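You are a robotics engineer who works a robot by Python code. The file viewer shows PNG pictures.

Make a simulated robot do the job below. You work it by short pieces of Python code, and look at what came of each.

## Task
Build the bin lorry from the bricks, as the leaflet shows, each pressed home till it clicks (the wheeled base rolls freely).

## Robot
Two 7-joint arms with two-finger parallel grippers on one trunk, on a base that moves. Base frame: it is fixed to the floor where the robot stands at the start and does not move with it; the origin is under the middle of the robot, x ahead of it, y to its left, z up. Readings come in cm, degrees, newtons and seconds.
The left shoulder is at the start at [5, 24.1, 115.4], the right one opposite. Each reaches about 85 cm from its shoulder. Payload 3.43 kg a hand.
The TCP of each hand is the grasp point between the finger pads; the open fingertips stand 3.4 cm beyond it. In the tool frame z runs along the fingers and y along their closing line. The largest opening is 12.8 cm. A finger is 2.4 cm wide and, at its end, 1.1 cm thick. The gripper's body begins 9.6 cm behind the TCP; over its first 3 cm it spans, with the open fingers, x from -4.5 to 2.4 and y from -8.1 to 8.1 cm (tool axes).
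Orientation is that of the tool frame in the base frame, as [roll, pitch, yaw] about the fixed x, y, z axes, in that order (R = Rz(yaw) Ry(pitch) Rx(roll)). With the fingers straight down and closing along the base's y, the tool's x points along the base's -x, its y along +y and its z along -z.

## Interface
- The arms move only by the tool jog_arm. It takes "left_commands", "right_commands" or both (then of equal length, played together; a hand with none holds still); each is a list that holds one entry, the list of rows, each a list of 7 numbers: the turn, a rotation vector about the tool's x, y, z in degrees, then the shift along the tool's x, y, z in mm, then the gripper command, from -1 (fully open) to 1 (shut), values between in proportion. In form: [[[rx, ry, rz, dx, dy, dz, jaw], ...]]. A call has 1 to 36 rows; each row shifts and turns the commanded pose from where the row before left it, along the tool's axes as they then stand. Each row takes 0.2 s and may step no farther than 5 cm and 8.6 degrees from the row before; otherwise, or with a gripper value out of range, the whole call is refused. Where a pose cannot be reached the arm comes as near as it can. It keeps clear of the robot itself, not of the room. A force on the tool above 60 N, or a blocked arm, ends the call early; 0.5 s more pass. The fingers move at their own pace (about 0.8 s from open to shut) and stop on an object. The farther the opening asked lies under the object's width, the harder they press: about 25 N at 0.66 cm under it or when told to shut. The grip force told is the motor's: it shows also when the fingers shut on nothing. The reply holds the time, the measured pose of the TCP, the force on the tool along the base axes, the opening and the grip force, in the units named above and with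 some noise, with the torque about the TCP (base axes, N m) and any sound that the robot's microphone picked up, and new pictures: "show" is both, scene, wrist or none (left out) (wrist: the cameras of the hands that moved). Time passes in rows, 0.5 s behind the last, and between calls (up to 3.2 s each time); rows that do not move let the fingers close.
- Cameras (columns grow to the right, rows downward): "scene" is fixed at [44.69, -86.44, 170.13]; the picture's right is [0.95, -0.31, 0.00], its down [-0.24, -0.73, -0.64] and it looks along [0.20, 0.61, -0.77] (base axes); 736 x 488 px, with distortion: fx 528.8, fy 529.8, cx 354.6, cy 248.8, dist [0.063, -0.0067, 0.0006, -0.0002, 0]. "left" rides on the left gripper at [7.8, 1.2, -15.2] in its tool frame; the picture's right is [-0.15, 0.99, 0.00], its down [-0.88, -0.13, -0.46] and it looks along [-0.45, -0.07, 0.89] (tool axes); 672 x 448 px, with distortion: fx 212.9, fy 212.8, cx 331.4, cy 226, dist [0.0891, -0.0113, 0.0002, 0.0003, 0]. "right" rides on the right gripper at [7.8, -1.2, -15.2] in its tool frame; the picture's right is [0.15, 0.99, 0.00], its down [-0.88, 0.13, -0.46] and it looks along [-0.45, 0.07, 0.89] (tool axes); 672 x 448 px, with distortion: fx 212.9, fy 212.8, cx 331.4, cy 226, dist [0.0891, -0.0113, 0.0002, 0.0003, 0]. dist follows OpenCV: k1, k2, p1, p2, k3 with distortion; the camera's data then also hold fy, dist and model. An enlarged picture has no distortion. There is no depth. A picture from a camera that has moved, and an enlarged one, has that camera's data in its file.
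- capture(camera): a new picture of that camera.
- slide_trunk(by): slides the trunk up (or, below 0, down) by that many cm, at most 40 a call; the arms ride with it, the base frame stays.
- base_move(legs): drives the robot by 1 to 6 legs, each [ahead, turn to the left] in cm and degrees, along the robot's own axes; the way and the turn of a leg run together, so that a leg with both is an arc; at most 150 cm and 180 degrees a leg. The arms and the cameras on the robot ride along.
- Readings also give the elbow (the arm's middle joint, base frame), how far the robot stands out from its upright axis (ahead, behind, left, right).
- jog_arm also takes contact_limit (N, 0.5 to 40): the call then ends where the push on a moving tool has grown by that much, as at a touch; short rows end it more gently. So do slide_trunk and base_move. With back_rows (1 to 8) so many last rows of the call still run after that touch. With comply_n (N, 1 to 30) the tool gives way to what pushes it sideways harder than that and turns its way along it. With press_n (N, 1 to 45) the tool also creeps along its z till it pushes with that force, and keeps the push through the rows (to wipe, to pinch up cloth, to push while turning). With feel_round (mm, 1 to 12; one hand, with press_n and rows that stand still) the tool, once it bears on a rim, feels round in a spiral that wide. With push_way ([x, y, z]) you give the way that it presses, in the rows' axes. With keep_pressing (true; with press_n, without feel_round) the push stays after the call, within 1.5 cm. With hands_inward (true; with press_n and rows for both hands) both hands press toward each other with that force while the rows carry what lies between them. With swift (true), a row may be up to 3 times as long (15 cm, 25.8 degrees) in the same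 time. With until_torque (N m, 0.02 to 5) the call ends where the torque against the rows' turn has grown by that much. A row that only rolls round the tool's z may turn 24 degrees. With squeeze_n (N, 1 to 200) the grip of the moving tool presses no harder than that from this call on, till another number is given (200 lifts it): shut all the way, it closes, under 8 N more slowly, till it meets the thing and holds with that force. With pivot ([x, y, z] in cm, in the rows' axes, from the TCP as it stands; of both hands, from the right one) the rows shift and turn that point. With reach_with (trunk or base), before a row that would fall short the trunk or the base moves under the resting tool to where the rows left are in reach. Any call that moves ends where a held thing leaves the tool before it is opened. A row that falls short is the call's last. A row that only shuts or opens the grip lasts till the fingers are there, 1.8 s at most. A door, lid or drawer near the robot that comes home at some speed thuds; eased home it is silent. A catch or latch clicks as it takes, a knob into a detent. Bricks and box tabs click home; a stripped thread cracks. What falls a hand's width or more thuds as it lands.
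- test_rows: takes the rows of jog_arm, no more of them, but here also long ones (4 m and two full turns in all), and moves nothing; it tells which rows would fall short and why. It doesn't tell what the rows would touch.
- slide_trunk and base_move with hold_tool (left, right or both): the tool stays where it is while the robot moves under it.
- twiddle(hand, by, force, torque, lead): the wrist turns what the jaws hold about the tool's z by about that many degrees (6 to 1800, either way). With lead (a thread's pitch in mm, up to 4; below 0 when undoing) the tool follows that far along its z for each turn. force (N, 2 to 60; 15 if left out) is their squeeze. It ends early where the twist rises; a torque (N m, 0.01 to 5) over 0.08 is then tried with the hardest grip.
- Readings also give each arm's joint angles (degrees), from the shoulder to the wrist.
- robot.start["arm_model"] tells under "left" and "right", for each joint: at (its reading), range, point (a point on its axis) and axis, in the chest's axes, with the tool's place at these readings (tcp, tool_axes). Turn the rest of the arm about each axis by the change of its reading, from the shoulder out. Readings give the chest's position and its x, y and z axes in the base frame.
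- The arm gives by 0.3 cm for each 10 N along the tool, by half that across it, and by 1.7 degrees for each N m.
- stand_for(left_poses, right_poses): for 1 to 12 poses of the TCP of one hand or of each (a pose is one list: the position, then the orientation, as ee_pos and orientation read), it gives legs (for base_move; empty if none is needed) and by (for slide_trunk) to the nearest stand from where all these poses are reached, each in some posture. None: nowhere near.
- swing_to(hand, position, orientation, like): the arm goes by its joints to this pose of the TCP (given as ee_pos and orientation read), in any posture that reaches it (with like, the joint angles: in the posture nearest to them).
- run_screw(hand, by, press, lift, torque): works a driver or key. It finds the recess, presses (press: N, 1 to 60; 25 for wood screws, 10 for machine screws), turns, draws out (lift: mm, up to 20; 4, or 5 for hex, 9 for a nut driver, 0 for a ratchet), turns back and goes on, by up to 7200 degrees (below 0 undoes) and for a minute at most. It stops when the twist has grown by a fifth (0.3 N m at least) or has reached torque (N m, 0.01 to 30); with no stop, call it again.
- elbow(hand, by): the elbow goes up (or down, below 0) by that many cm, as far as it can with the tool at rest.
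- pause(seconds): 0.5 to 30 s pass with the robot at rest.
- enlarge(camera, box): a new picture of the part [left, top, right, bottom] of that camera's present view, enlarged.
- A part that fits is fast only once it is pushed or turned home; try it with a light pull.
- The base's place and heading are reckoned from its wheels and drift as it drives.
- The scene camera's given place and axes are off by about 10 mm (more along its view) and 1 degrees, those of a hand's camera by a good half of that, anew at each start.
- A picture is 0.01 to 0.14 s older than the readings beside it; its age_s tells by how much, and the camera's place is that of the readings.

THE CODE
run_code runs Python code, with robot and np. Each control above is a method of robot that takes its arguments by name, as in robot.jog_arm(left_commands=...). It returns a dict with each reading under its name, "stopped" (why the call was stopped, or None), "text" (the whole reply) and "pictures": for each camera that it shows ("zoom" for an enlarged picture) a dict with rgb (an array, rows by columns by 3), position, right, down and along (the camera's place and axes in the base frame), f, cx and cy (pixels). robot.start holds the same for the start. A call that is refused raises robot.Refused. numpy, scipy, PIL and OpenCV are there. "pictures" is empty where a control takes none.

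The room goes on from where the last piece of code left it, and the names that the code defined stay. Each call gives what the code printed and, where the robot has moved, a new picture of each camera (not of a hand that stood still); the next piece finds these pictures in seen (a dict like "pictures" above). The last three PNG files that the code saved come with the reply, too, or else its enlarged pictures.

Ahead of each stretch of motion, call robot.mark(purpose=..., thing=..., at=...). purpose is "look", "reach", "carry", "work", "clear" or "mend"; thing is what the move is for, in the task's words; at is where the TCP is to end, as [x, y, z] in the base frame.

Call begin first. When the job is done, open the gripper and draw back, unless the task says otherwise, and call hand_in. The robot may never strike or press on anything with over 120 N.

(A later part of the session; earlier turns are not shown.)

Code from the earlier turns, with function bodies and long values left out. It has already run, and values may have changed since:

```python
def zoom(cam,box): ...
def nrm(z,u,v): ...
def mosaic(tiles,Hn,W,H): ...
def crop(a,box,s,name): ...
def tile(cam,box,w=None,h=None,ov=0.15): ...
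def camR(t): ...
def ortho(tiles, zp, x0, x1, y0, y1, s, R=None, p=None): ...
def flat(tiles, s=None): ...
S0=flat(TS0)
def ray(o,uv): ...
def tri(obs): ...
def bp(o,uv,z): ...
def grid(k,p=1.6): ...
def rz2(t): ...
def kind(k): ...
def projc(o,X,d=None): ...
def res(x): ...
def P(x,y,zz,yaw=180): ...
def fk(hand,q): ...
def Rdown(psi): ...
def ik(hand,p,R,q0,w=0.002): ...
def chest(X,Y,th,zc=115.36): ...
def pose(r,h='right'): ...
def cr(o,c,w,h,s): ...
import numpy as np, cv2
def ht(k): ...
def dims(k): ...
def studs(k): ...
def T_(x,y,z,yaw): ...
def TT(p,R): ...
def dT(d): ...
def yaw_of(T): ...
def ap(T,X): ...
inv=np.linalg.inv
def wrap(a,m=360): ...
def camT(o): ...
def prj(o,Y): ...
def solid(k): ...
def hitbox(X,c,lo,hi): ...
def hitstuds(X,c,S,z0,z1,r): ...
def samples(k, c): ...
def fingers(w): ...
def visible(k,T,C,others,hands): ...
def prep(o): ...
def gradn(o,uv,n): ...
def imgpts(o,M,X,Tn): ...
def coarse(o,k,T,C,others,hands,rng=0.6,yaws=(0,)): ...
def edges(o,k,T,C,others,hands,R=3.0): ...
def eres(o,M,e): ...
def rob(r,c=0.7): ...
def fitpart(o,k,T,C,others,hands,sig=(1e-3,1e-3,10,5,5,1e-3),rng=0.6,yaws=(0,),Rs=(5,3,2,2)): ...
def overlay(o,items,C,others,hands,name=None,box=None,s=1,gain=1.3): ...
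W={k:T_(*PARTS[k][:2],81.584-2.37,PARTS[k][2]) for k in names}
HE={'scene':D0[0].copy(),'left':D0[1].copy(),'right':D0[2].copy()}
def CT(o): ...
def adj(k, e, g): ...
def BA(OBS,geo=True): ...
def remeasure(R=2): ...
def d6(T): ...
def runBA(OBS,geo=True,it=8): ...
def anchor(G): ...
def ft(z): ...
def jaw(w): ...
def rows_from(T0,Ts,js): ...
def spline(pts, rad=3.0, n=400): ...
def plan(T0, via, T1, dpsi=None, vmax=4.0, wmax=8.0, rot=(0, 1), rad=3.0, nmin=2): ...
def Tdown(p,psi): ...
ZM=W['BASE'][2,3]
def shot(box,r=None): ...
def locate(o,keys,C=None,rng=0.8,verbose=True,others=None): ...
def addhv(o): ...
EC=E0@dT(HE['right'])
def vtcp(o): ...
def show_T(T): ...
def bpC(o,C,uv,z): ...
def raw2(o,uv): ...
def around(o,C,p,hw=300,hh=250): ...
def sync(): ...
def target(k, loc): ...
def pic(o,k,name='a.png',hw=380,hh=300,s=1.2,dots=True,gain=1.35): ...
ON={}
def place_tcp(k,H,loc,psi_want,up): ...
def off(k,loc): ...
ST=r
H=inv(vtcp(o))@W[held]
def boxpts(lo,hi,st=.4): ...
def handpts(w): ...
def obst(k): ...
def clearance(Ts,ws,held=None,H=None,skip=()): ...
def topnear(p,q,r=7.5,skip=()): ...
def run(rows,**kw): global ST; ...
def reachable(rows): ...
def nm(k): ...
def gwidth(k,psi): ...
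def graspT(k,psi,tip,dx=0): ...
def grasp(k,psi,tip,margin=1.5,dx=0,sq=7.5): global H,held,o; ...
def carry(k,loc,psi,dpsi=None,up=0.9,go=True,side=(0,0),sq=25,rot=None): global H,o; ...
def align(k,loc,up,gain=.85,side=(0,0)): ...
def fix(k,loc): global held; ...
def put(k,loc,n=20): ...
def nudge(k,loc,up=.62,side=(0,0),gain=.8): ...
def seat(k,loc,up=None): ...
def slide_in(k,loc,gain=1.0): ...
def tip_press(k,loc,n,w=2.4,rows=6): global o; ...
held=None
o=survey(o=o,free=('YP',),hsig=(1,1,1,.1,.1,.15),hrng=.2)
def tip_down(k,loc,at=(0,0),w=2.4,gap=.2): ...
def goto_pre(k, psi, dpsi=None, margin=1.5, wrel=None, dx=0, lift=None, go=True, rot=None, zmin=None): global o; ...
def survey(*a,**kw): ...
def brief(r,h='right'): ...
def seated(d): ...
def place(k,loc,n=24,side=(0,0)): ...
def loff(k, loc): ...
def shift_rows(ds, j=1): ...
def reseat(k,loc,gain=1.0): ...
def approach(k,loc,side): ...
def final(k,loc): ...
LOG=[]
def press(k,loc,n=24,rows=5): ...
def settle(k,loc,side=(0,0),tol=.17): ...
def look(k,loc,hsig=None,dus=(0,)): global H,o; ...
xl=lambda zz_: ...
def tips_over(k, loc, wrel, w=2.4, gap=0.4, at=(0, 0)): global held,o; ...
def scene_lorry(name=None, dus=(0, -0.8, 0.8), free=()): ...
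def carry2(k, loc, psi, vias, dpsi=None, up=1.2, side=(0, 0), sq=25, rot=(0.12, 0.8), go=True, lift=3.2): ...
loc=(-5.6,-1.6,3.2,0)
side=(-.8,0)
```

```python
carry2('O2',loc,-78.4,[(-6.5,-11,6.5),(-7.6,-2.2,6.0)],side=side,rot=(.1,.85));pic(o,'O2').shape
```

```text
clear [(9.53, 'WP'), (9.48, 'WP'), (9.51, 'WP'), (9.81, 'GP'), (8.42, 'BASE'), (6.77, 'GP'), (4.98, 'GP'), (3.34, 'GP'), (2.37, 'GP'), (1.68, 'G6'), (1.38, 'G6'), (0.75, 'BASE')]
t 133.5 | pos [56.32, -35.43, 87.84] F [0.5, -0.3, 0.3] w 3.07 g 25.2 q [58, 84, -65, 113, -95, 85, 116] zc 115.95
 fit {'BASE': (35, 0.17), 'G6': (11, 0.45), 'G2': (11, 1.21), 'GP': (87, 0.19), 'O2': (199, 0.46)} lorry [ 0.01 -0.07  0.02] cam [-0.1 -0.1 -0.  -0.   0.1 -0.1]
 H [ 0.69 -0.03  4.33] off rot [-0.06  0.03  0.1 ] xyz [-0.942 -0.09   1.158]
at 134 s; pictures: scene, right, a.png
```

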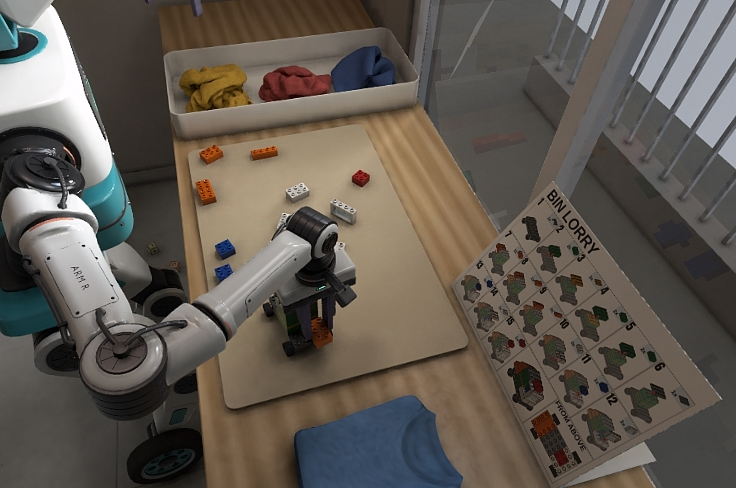

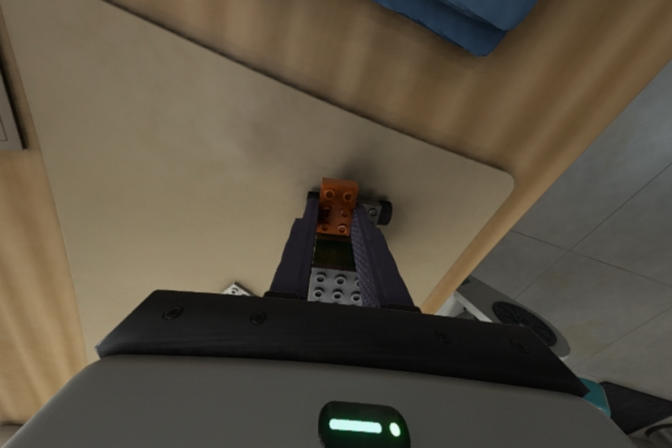

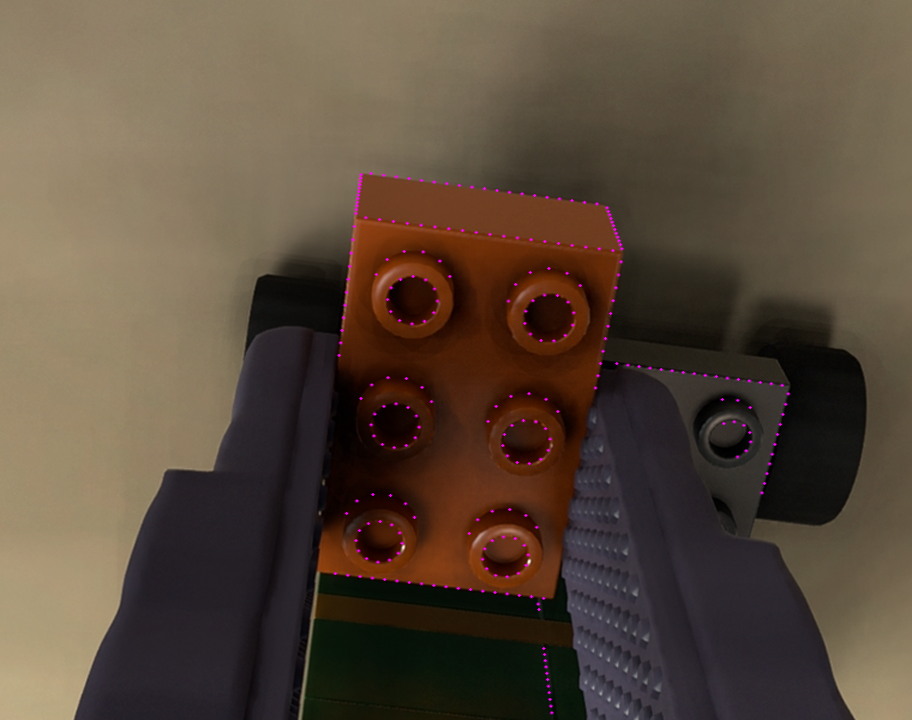

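```python
place('O2',loc,18,side);print(LOG[-3:]);pic(o,'O2',hh=380).shape
```

```text
t 134.2 | pos [56.15, -34.72, 87.17] F [0.0, 0.4, -0.3] w 3.07 g 24.7 q [58, 83, -65, 114, -96, 85, 118] zc 115.95
 fit {'BASE': (47, 0.31), 'GP': (65, 0.23), 'O2': (201, 0.47)} lorry [-0.04  0.02  0.12] cam [-0. -0. -0.  0.  0. -0.]
 H [ 0.68 -0.03  4.33] off rot [ 0.   -0.01  0.21] xyz [-0.204 -0.048  0.676]
t 134.6 | pos [56.03, -34.65, 87.22] F [-0.6, 0.3, 0.4] w 3.07 g 24.4 q [58, 83, -65, 114, -96, 85, 118] zc 115.95
 fit {'BASE': (44, 0.32), 'G6': (11, 0.5), 'G2': (11, 1.09), 'GP': (67, 0.18), 'O2': (193, 0.5)} lorry [-0.07  0.12 -0.06] cam [ 0. -0. -0. -0.  0. -0.]
 H [ 0.68 -0.03  4.33] off rot [ 0.03 -0.08  0.27] xyz [-0.07  -0.002  0.582]
t 135.9 | pos [55.88, -34.61, 87.03] F [-0.9, -0.4, 0.5] w 3.07 g 24.5 q [58, 83, -65, 114, -96, 85, 118] zc 115.94
  >> stopped in row 4 (right hand): the force on the tool changed by as much as was asked; the commanded pose now lies on the row's line, as far along as t
 fit {'BASE': (39, 0.2), 'G6': (11, 0.4), 'G2': (11, 0.9), 'GP': (66, 0.2), 'O2': (197, 0.51)} lorry [0.04 0.06 0.03] cam [ 0. -0. -0.  0. -0.  0.]
 H [ 0.68 -0.02  4.33] off rot [ 0.03 -0.1   0.31] xyz [-0.012  0.091  0.45 ]
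t 137.9 | pos [56.05, -34.56, 87.05] F [0.3, 0.7, 0.5] w 3.07 g 24.2 q [57, 83, -65, 114, -96, 85, 118] zc 115.94
  >> stopped in row 8 (right hand): the force on the tool changed by as much as was asked; the commanded pose now lies on the row's line, as far along as t
 fit {'BASE': (46, 0.25), 'G6': (11, 0.76), 'G2': (11, 0.93), 'GP': (73, 0.29), 'O2': (183, 0.5)} lorry [ 0.07 -0.06 -0.07] cam [-0.1 -0.  -0.  -0.  -0.   0. ]
 H [ 0.68 -0.02  4.32] off rot [ 0.08 -0.23  0.09] xyz [0.017 0.01  0.319]
t 139.1 | pos [56.05, -34.52, 86.64] F [-1.8, 0.0, 17.2] w 3.07 g 24.6 q [57, 83, -65, 113, -97, 84, 118] zc 115.89
  >> heard: click
 fit {'BASE': (48, 0.19), 'GP': (65, 0.24), 'O2': (184, 0.46)} lorry [ 0.06 -0.06  0.07] cam [-0.  -0.1 -0.   0.   0.  -0. ]
 H [ 0.68 -0.02  4.32] off rot [ 0.15 -0.52  0.05] xyz [ 0.025  0.012 -0.006]
O2 is home
[('O2', 'n', array([-0.186, -0.154,  0.66 ]), array([-0.204, -0.048,  0.676])), ('O2', array([ 0.163,  0.038, -0.1  ]), array([ 0.135,  0.046, -0.095])), ('O2', 'seat', array([ 0.049,  0.001, -0.082]), array([ 0.058,  0.093, -0.132]))]
at 139 s; pictures: scene, right, a.png
```

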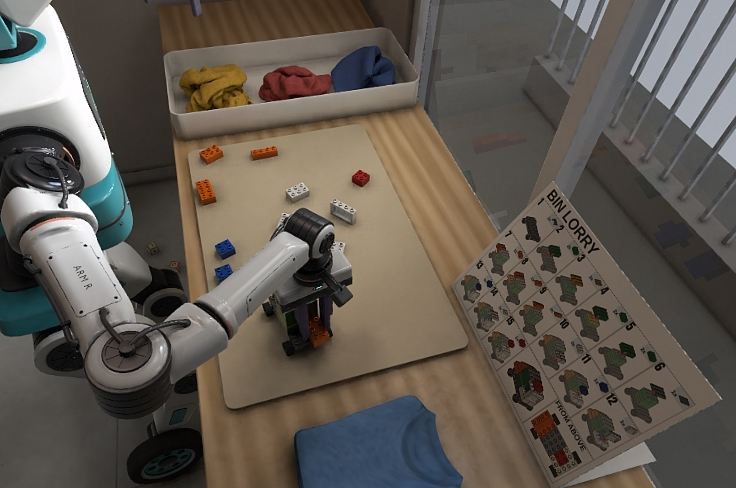

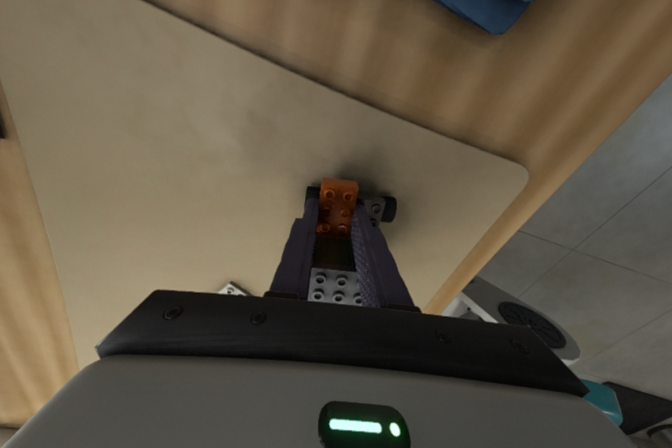

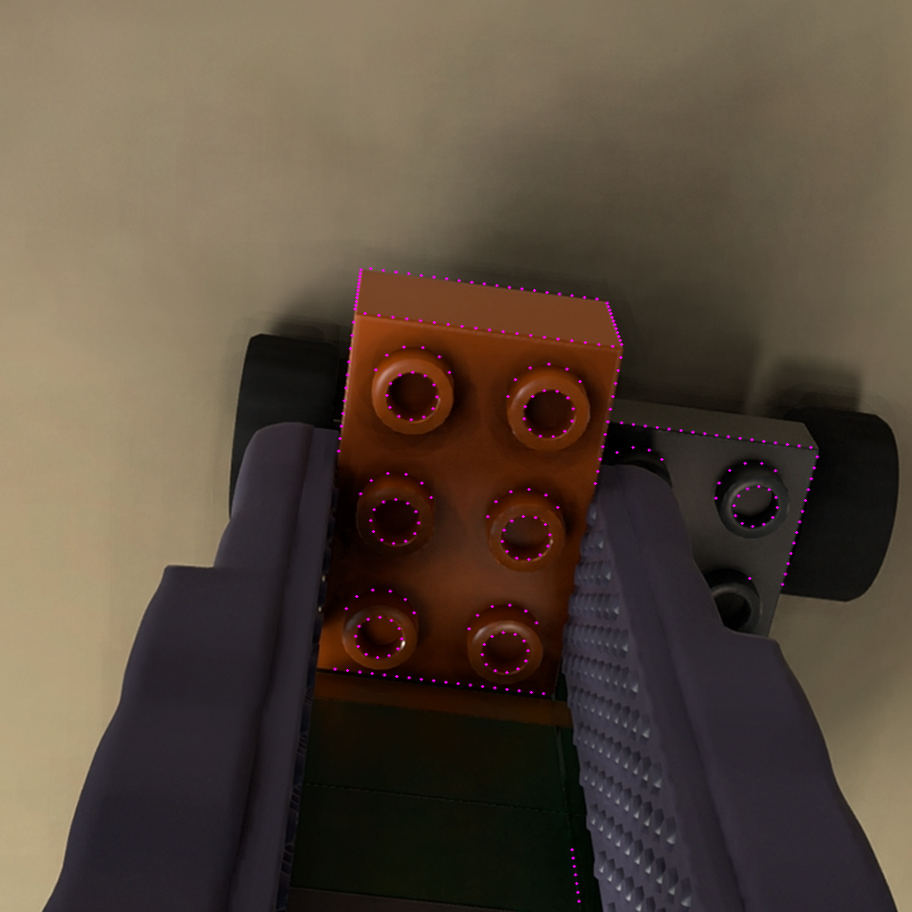

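```python
def goto2(k,psi,vias,wo,dpsi=None,wrel=None,dx=0,go=True,rot=(.15,.96),above=1.3,drop=3.0,T1=None):
    # vias: points of the fingertips in the lorry's axes
    global o
    T0=vtcp(o);T1=graspT(k,psi,ht(k)+.45+above,dx) if T1 is None else T1;q=T1[:3,3]
    via=[ap(W['BASE'],np.array(v,float))+[0,0,3.4] for v in vias]+[q+[0,0,drop]]
    Ts=plan(T0,via,T1,dpsi=dpsi,rot=rot,rad=3.0)
    w0=wrel or ST['right_gripper_width'];ws=[w0 if i<4 else wo for i,T in enumerate(Ts)]
    cl=clearance(Ts,ws);print('clear',cl)
    relax=max(0,ST['right_force'][2]-1.5)*.43
    if wrel: pre=[[0,0,0,0,0,-relax*.6,1],[0,0,0,0,0,-relax*.4,jaw(wrel)],[0,0,0,0,0,0,jaw(wrel)]] if relax>1 else [[0,0,0,0,0,0,jaw(wrel)]]
    else: pre=[[0,0,0,0,0,-relax*f,jaw(w0)] for f in (.45,.35,.25)] if relax>1 else []
    rows=pre+rows_from(T0,Ts,[jaw(w) for w in ws])
    if not reachable(rows) or not go: return rows
    assert min(c[0] for c in cl)>0.25
    robot.mark(purpose='reach',thing=nm(k),at=q.round(1).tolist());run(rows)
    o=survey(free=(k,),hsig=(.01,.01,3,.5,.5,.001),hrng=.6);addhv(o);print('part',show_T(W[k]))
    assert o['q'].get(k,(0,9))[1]<.75 and o['E'][k]['frac']>.7,'part not where expected'
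rows=goto2('O1',25.8,[(-6.2,-1.3,8),(-6.2,0,14),(12,0,13.5)],4.2,wrel=4.4,dx=-.8,go=False,rot=(.13,.96),above=1.0);print(len(rows))
```

```text
clear [(0.86, 'O2'), (1.72, 'GP'), (2.95, 'GP'), (3.17, 'GP'), (3.06, 'GP'), (4.08, 'GP'), (6.93, 'GP'), (10.16, 'GP'), (10.88, 'B2'), (9.91, 'B1'), (9.08, 'B1'), (8.86, 'B1'), (8.74, 'O4'), (7.45, 'O4'), (6.59, 'O4'), (6.0, 'O4'), (5.13, 'O1'), (4.28, 'O1'), (2.32, 'O1'), (1.3, 'O1')]
!! right hand would fall short: row 22 (row 22: the arm would meet the robot's body; short by 1.8 cm and 2.0 degrees; no clear posture reaches the last pose from here; it does with the tool turned by [14.0, 6.0, 0.0] degrees about the base axes; with reach_with the robot looks for a place from which the rows are in reach)
23
at 139 s; pictures: scene
```

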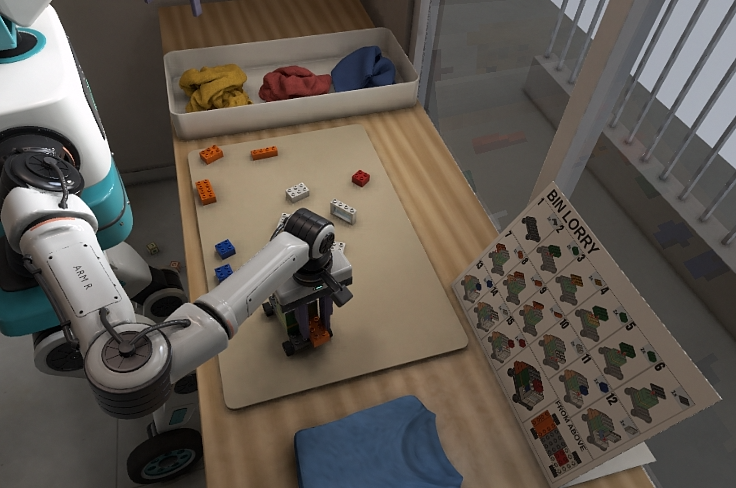

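```python
ch=np.array(ST['chest position']);print(ch,ST['robot x, y, heading'])
def Gturn(a): return T_(13.5,1.05,0,0)@T_(0,0,0,a)@T_(-13.5,-1.05,0,0)
def test_pose(T1,a,dpsi=None):
    T0=vtcp(o);T1=inv(Gturn(a))@T1;Ts=plan(T0,[np.r_[T0[:2,3],95],np.r_[T1[:2,3],T1[2,3]+7]],T1,dpsi=dpsi,vmax=4.6,wmax=8.4)
    return robot.test_rows(right_commands=[rows_from(T0,Ts,[0]*len(Ts))[:36]])['text'][:230]
for a in (5,7,9):
    print(a,'O1',test_pose(graspT('O1',25.8,2.1,-.8),a))
for a in (7,9):
    for k,ps in (('SL',91.5),('O4',6.6),('RD',34.8),('B2',100.3),('B1',108.4)):
        print(a,k,test_pose(graspT(k,ps,.7),a,dpsi=ps-a+78.4))
```

```text
[ 13.5    1.17 115.89] [13.14, 1.29, 8.5]
5 O1 every row is in reach
7 O1 every row is in reach
9 O1 every row is in reach
7 SL every row is in reach
7 O4 every row is in reach
7 RD every row is in reach
7 B2 right hand would fall short: row 15, 16, 17, 18 (row 15: joint 4 at its end (1 is at the shoulder); short by 0.5 cm and 2.0 degrees; the last pose is in reach with the trunk moved by 5.0 cm; with reach_with the robot looks for a p
7 B1 every row is in reach
9 SL every row is in reach
9 O4 every row is in reach
9 RD every row is in reach
9 B2 right hand would fall short: row 14, 15, 16, 17 (row 14: joint 4 at its end (1 is at the shoulder); short by 0.6 cm and 2.0 degrees; the last pose is in reach with the trunk moved by 5.0 cm; with reach_with the robot looks for a p
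9 B1 every row is in reach
at 139 s; pictures: scene
```

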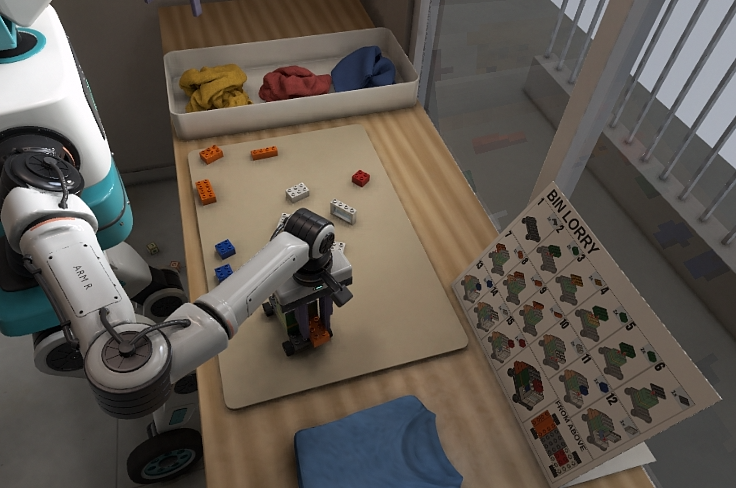

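```python
Tpre=inv(Gturn(7))@graspT('O1',25.8,1.92+.45+2.2,-.8)
rows=goto2('O1',25.8,[(-6.2,-1.3,8),(-6.2,0,14),(12,0,13.5)],4.2,wrel=4.4,go=False,rot=(.13,.98),T1=Tpre,drop=2)
assert reachable(rows)
robot.mark(purpose='reach',thing='orange brick',at=(Gturn(7)@Tpre)[:3,3].round(1).tolist());run(rows)
ST=robot.base_move(legs=[[0,7]]);brief(ST);print(ST['chest position'],ST['chest axes'],ST['robot x, y, heading'])
GW=np.eye(4)
def CT(o): return (GW if o['cam']=='right' else np.eye(4))@camT(o)@dT(HE[o['cam']])
def shot(box,r=None):
    r=r or ST
    o=flat(tile('right',box),1290);o['cam']='right';o['tcp']=pose(r);o['hands']=[(CT(o)@inv(EC),r['right_gripper_width'])];return o
o=shot((130,15,640,300));locate(o,[k for k in W if k not in ON and k!='BASE'],rng=.9);print(show_T(vtcp(o)),show_T(CT(o)@inv(EC)))
overlay(o,W,o['C'],W,o['hands'],'a.png',s=.45).shape
```

```text
clear [(0.85, 'O2'), (1.72, 'GP'), (2.89, 'GP'), (3.18, 'GP'), (3.07, 'GP'), (3.84, 'GP'), (6.57, 'GP'), (9.72, 'GP'), (10.99, 'B2'), (9.88, 'W2'), (9.16, 'B1'), (8.89, 'B1'), (9.42, 'O4'), (7.91, 'O4'), (7.04, 'O4'), (6.48, 'O4'), (5.38, 'O1'), (3.34, 'O1'), (2.2, 'O1')]
t 143.9 | pos [47.01, 20.05, 86.66] F [-0.8, -0.7, -0.4] w 4.18 g 0.1 q [79, -12, -89, 80, -101, 91, 80] zc 115.78
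t 145.2 | pos [44.47, 24.06, 86.61] F [-0.6, 0.8, -0.3] w 4.18 g 0.1 q [79, -12, -89, 80, -101, 91, 80] zc 115.78
[13.56, 0.98, 115.78] [[0.9655, 0.2603, 0.0], [-0.2603, 0.9655, 0.0], [0.0, 0.0, 1.0]] [13.67, 1.41, 15.1]
locate [('O1', 0.27), ('SL', 0.38), ('O4', 0.13), ('W1', 0.59), ('W2', 0.24)] [ 0.09  0.07  0.15 -0.1   0.3  -0.01]
([44.22, 24.04, 86.7], [-179.77, -0.17, 25.76]) ([44.46, 24.1, 86.56], [-179.65, -0.06, 25.86])
at 145 s; pictures: scene, right, left, a.png
```

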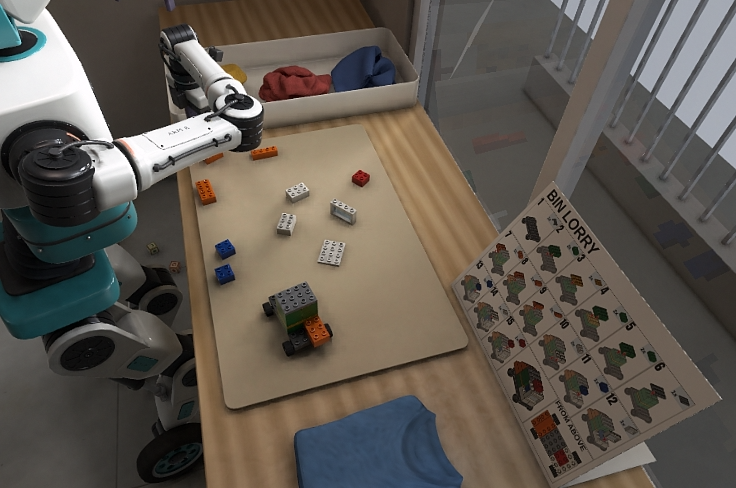

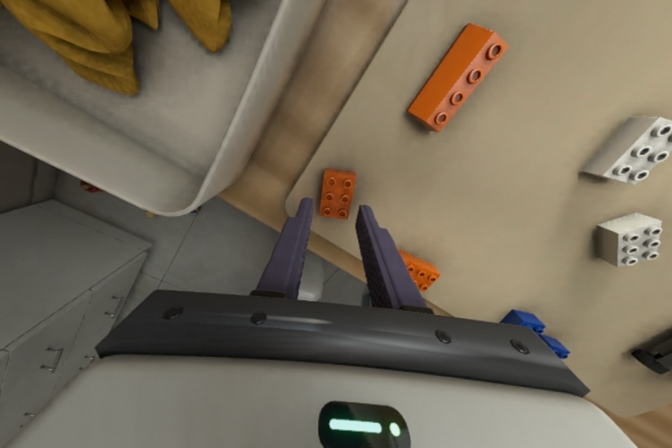

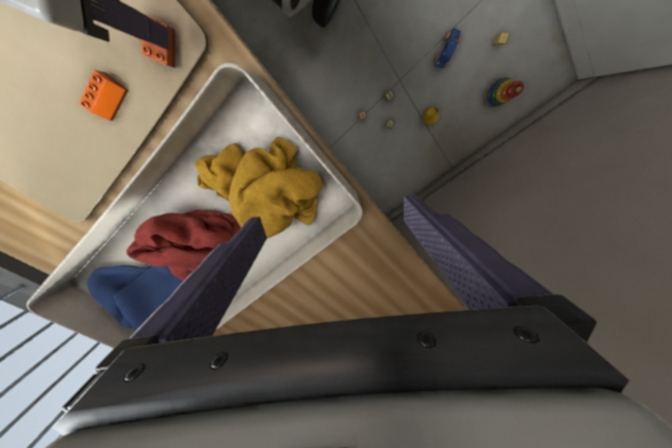

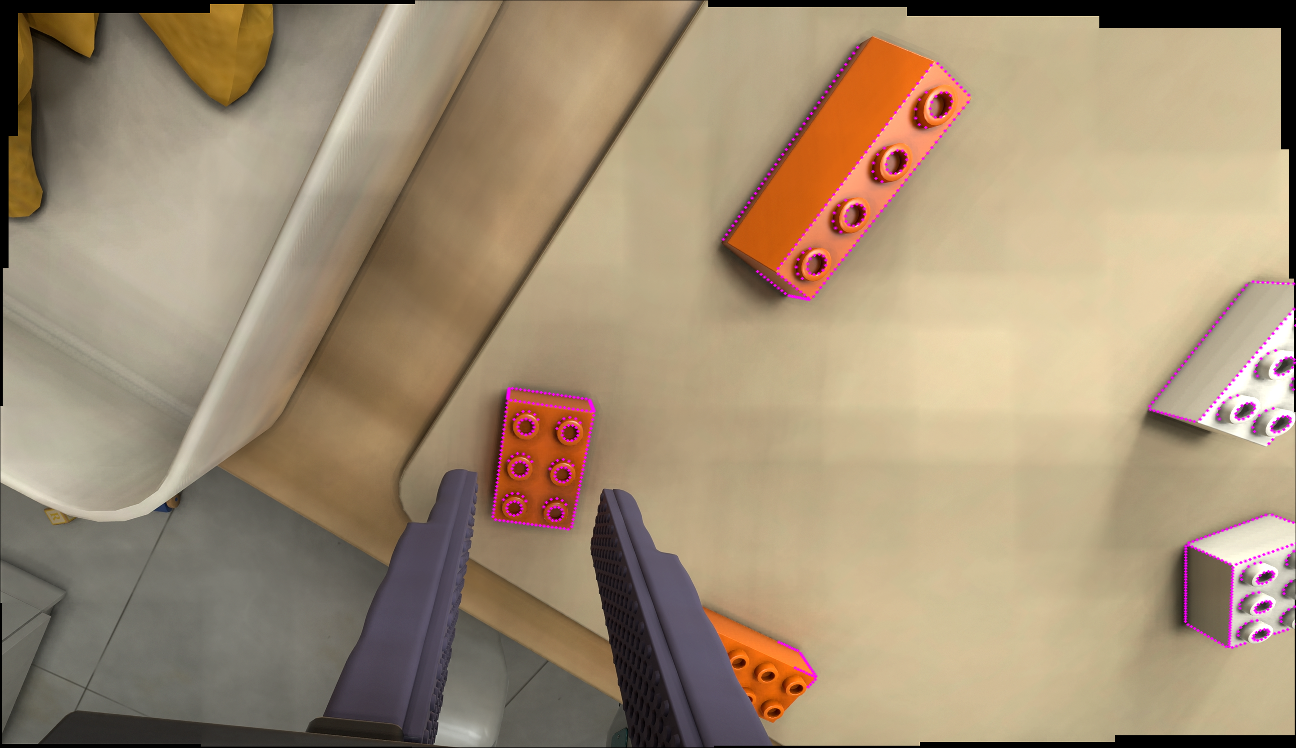

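```python
GW=T_(-.12,-.03,0,0)
FS=(.01,.01,3,.5,.5,.001)
def lower_to(k,psi,tip,wo,dx):
    global o
    T0=vtcp(o);T1=graspT(k,psi,tip,dx);e_=T0[:2,3]-T1[:2,3];T1[:2,3]+=np.clip(.3*e_,-.08,.08)
    Ts=plan(T0,[],T1,vmax=1.2,nmin=2);robot.mark(purpose='reach',thing=nm(k),at=T1[:3,3].round(1).tolist())
    run(rows_from(T0,Ts,[jaw(wo)]*len(Ts)));o=survey(box=(130,15,640,300),free=(k,),hsig=(.01,.01,3,.5,.5,.05))
    Hh=inv(vtcp(o))@W[k];print('part in tool',show_T(Hh),'tips over top face',round(Hh[2,3]-3.4-ht(k),3),'part z',round(W[k][2,3]-ZM,3));return Hh
lower_to('O1',25.8,2.16,3.7,-.8);pic(o,'O1').shape
```

```text
t 146.1 | pos [44.48, 24.1, 84.73] F [0.1, -0.3, -0.5] w 3.66 g 0.1 q [77, -12, -91, 79, -103, 89, 80] zc 115.78
 fit {'O1': (247, 0.36)} lorry [-0. -0.  0.] cam [-0.  -0.   0.1  0.1  0.1 -0. ]
part in tool ([0.82, 0.09, 5.64], [179.77, -0.04, -0.07]) tips over top face 0.321 part z 0.004
at 146 s; pictures: scene, right, a.png
```

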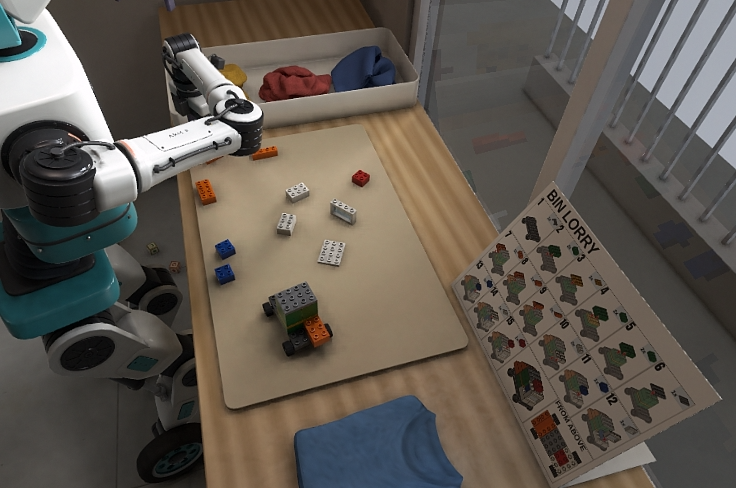

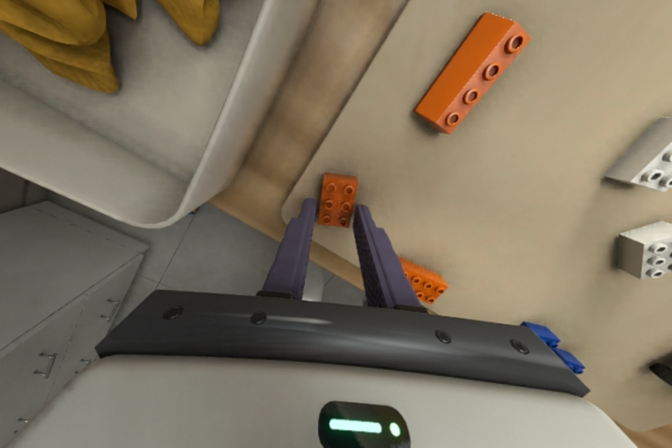

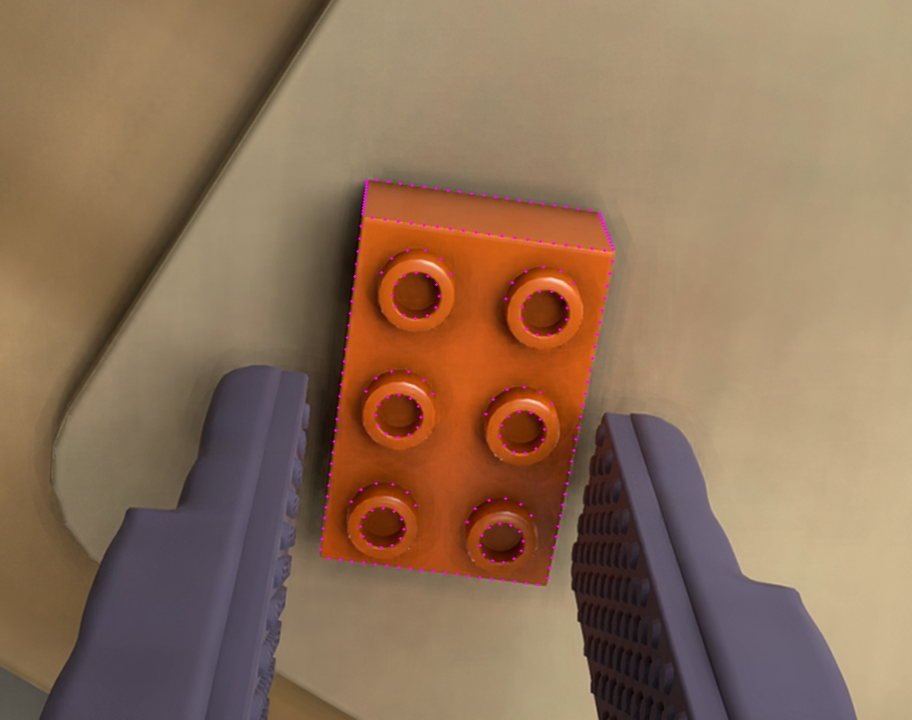

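```python
run([[0,0,0,0,.7,1.15,jaw(3.7)],[0,0,0,0,0,0,jaw(3.7)],[0,0,0,0,0,0,1]],squeeze_n=7.5)
o=survey(box=(130,15,640,300),free=('O1',),hsig=(1,1,3,.5,.5,.05))
H=inv(vtcp(o))@W['O1'];print('part in tool',show_T(H),'g',round(H[2,3]-3.4-1.92,3),show_T(W['O1']));pic(o,'O1').shape
```

```text
t 147.9 | pos [44.48, 23.86, 84.54] F [-0.5, 0.1, 0.3] w 2.52 g 7.1 q [77, -11, -91, 79, -103, 89, 80] zc 115.78
 fit {'O1': (192, 0.36)} lorry [-0. -0.  0.] cam [-0.1 -0.1  0.  -0.1  0.1  0.1]
part in tool ([0.81, -0.02, 5.53], [179.9, -0.33, -0.55]) g 0.213 ([45.06, 24.28, 79.13], [0.15, 0.36, 26.27])
at 148 s; pictures: scene, right, a.png
```

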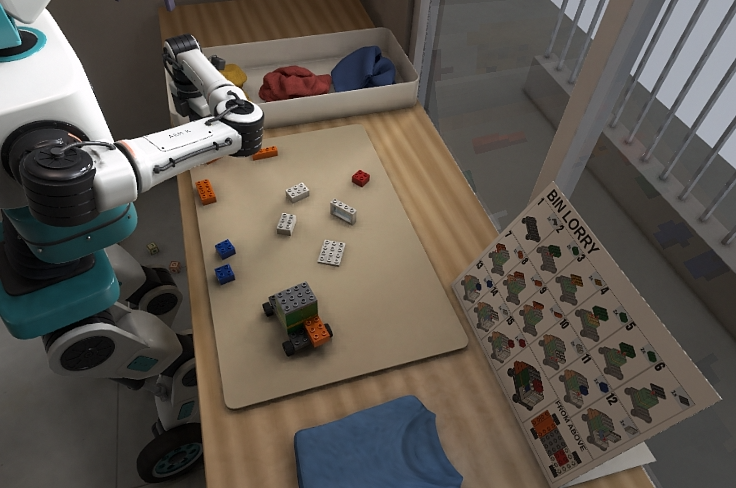

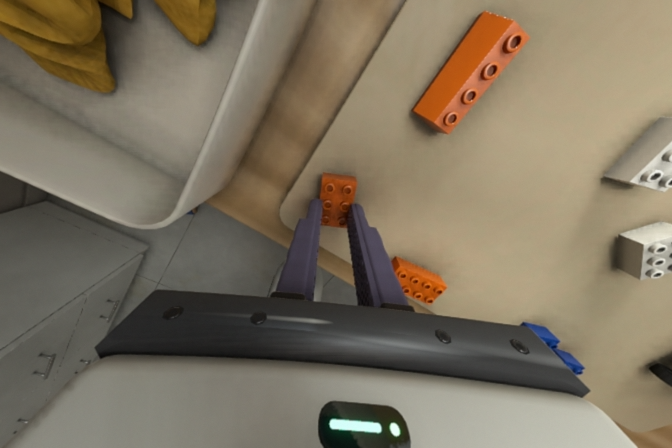

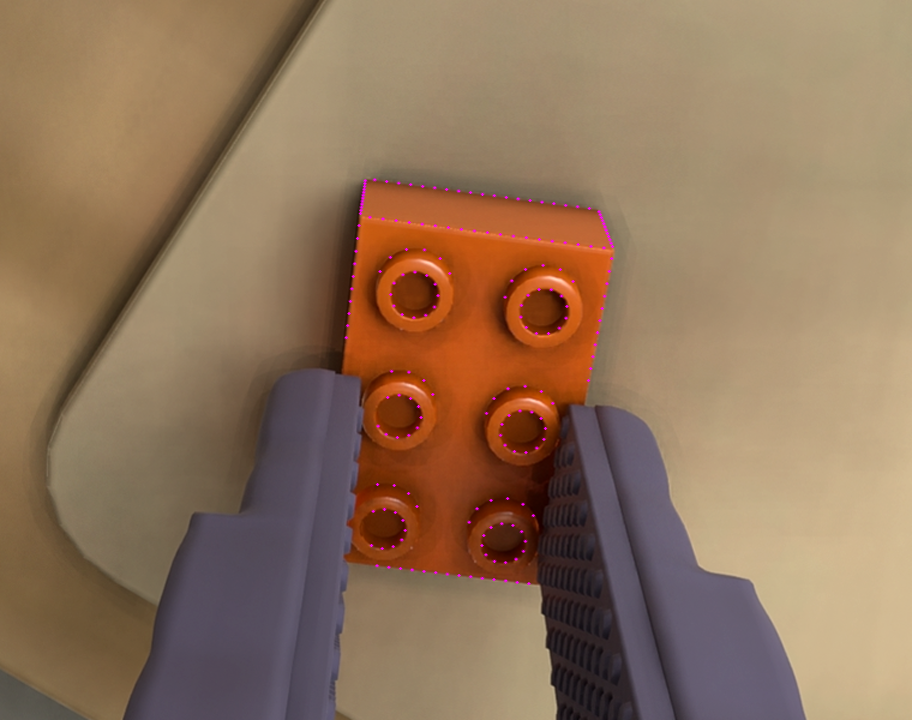

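```python
Tb=T_(*W['O1'][:2,3],ZM,yaw_of(W['O1']));H=inv(vtcp(o))@Tb;held='O1'
s_=scene_lorry()
loc=(-5.6,1.6,3.2,0);side=(-.8,.5)
carry2('O1',loc,-78.4,[(14,1.0,12.5),(-7.6,2.2,13.2)],side=side,rot=(.08,.8),sq=12,lift=4);pic(o,'O1',hh=380).shape
```

```text
fit {'BASE': (163, 0.2), 'G4': (31, 0.2), 'G3': (32, 0.21), 'G6': (11, 0.19), 'G1': (31, 0.14), 'G2': (11, 0.3), 'GP': (344, 0.2), 'O2': (267, 0.26)} lorry [-0.02  0.08 -0.12] cam [ 0.   0.  -0.1 -0.   0.1  0. ]
clear [(6.76, 'SL'), (5.56, 'O4'), (3.71, 'O4'), (3.93, 'O4'), (4.68, 'O4'), (5.54, 'O4'), (7.19, 'O4'), (8.62, 'B1'), (8.01, 'B1'), (8.52, 'B1'), (9.65, 'B1'), (10.6, 'BASE'), (7.42, 'GP'), (4.19, 'GP'), (2.14, 'GP'), (2.25, 'GP'), (2.37, 'GP'), (2.05, 'GP'), (1.35, 'G1'), (0.64, 'O2'), (0.5, 'O2')]
t 152.5 | pos [52.78, -35.82, 89.24] F [-0.1, 0.3, -0.5] w 2.49 g 11.4 q [72, 104, -82, 125, -92, 80, 117] zc 115.84
 fit {'G3': (11, 0.45), 'G6': (11, 0.05), 'G1': (11, 0.37), 'G2': (11, 0.28), 'GP': (90, 0.29), 'O2': (145, 0.47), 'O1': (180, 0.57)} lorry [-0.11  0.02  0.09] cam [-0.1 -0.2  0.1 -0.1 -0.1 -0. ]
 H [ 0.81 -0.02  5.51] off rot [ 0.19 -0.49  0.07] xyz [ 0.882 -0.203  1.36 ]
at 152 s; pictures: scene, right, a.png
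```

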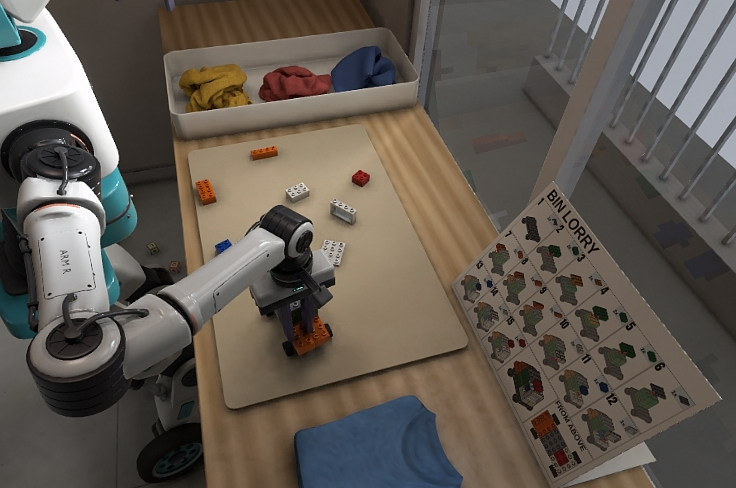

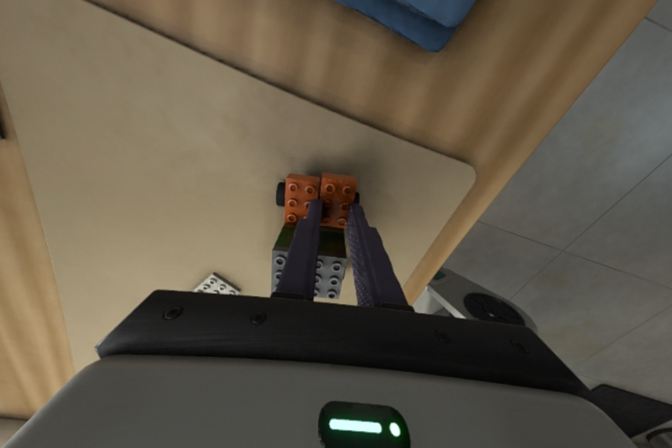

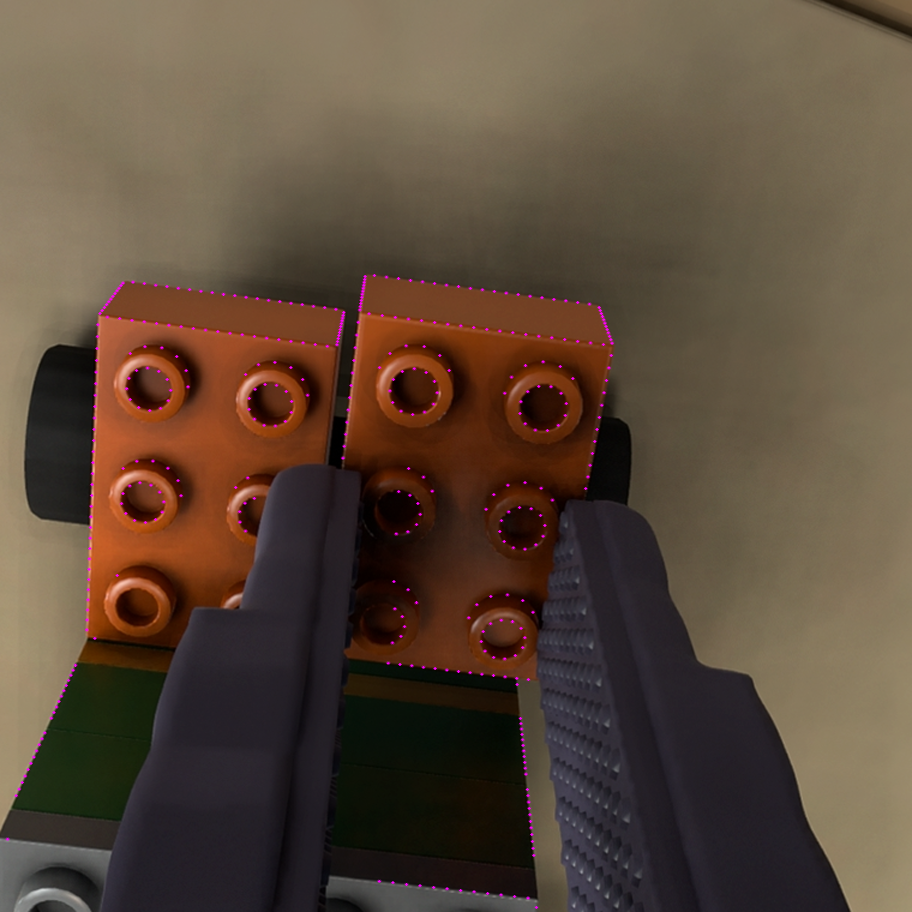

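```python
HS=(.2,.2,1,.1,.1,.03)
ok=settle('O1',loc,(-.8,.3));print(ok,LOG[-3:],show_T(inv(W['BASE'])@vtcp(o)));pic(o,'O1',hh=380).shape
```

```text
t 153.2 | pos [52.86, -35.04, 88.37] F [0.2, 0.1, -0.7] w 2.49 g 11.3 q [72, 102, -82, 125, -92, 79, 118] zc 115.83
 fit {'G6': (11, 0.09), 'G2': (11, 0.24), 'GP': (103, 0.19), 'O2': (146, 0.55), 'O1': (180, 0.5)} lorry [ 0.13 -0.03 -0.03] cam [ 0.  -0.1  0.1 -0.  -0.1 -0.1]
 H [ 0.81 -0.02  5.51] off rot [-0.17  0.11 -0.04] xyz [ 0.06  -0.004  0.697]
t 154.6 | pos [52.8, -34.88, 88.2] F [-0.5, -1.3, 0.7] w 2.49 g 11.6 q [71, 102, -82, 125, -93, 79, 118] zc 115.83
  >> stopped in row 4 (right hand): the force on the tool changed by as much as was asked; the commanded pose now lies on the row's line, as far along as t
 fit {'G6': (11, 0.06), 'G2': (11, 0.19), 'GP': (94, 0.21), 'O2': (148, 0.56), 'O1': (174, 0.58)} lorry [0.12 0.04 0.01] cam [-0.  -0.2  0.1 -0.1 -0.1  0. ]
 H [ 0.81 -0.02  5.51] off rot [-0.13  0.17 -0.18] xyz [0.007 0.006 0.334]
True [('O2', 'seat', array([ 0.049,  0.001, -0.082]), array([ 0.058,  0.093, -0.132])), ('O1', 'n', array([-0.109,  0.059,  0.66 ]), array([-0.06 ,  0.004,  0.697])), ('O1', 'seat', array([ 0.042, -0.003, -0.197]), array([ 0.053, -0.011, -0.363]))] ([-4.82, 1.62, 9.04], [-179.81, 0.23, 179.29])
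at 155 s; pictures: scene, right, a.png
```

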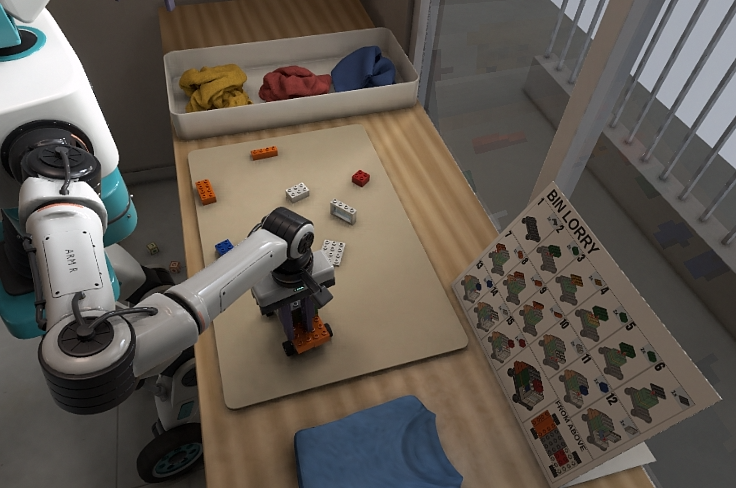

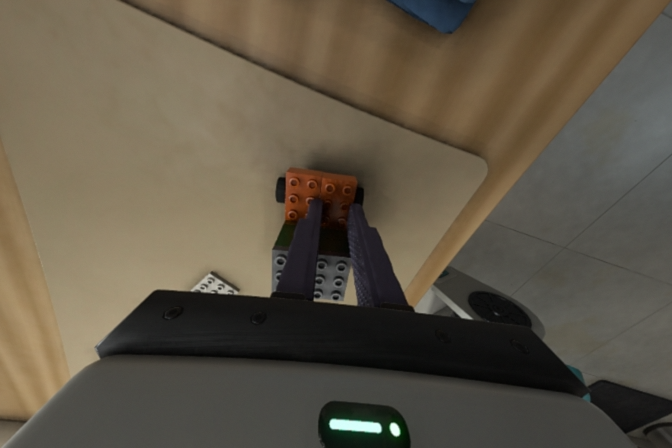

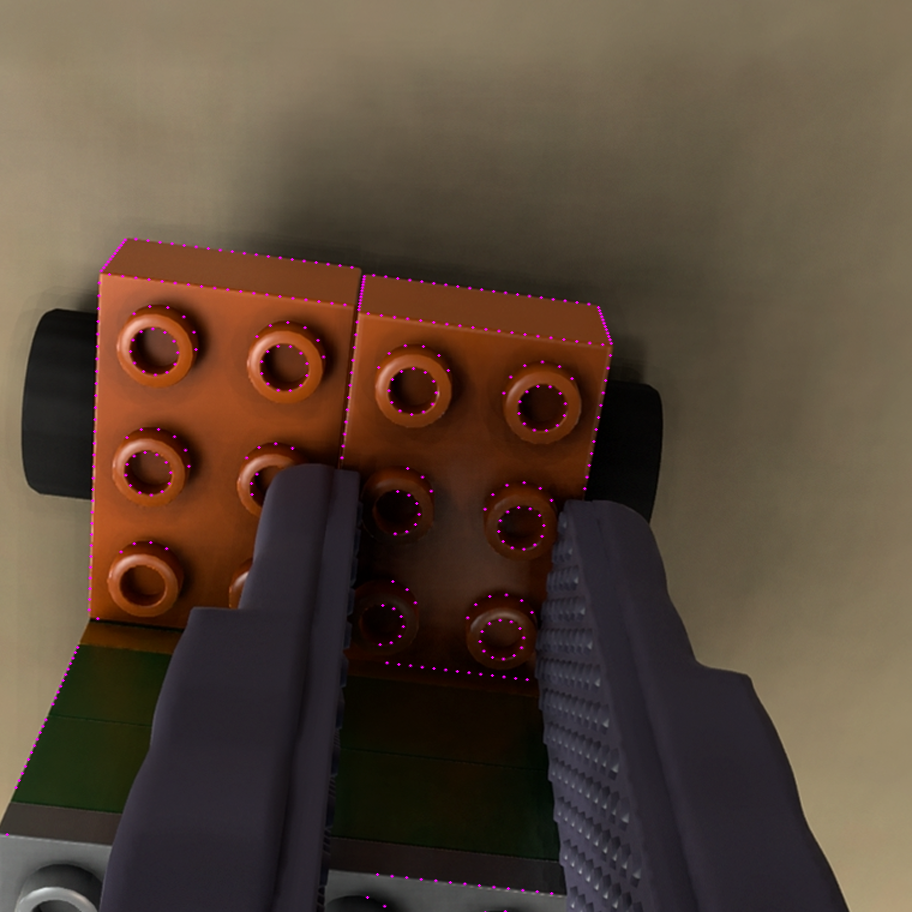

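```python
robot.mark(purpose='work',thing='orange brick',at=vtcp(o)[:3,3].round(1).tolist())
run([[0,0,0,0,0,0,jaw(3.1)]]);held=None
o=survey(free=('O1',),hsig=(3,3,1,.1,.1,.06),hrng=.15);off('O1',loc);print(show_T(inv(W['BASE'])@vtcp(o)));pic(o,'O1',hh=380).shape
```

```text
t 155.3 | pos [52.8, -34.88, 88.2] F [-0.6, 0.2, 0.6] w 3.1 g 0.0 q [71, 102, -82, 125, -93, 79, 118] zc 115.83
 fit {'G3': (11, 0.28), 'G1': (11, 0.26), 'GP': (121, 0.32), 'O2': (136, 0.43), 'O1': (211, 0.55)} lorry [-0.11  0.02  0.01] cam [-0.  -0.2  0.1 -0.1 -0.   0. ]
off rot [-0.27  0.15  0.02] xyz [ 0.009 -0.008  0.329]
([-4.82, 1.63, 9.04], [-179.82, 0.21, 179.32])
at 155 s; pictures: scene, right, a.png
```

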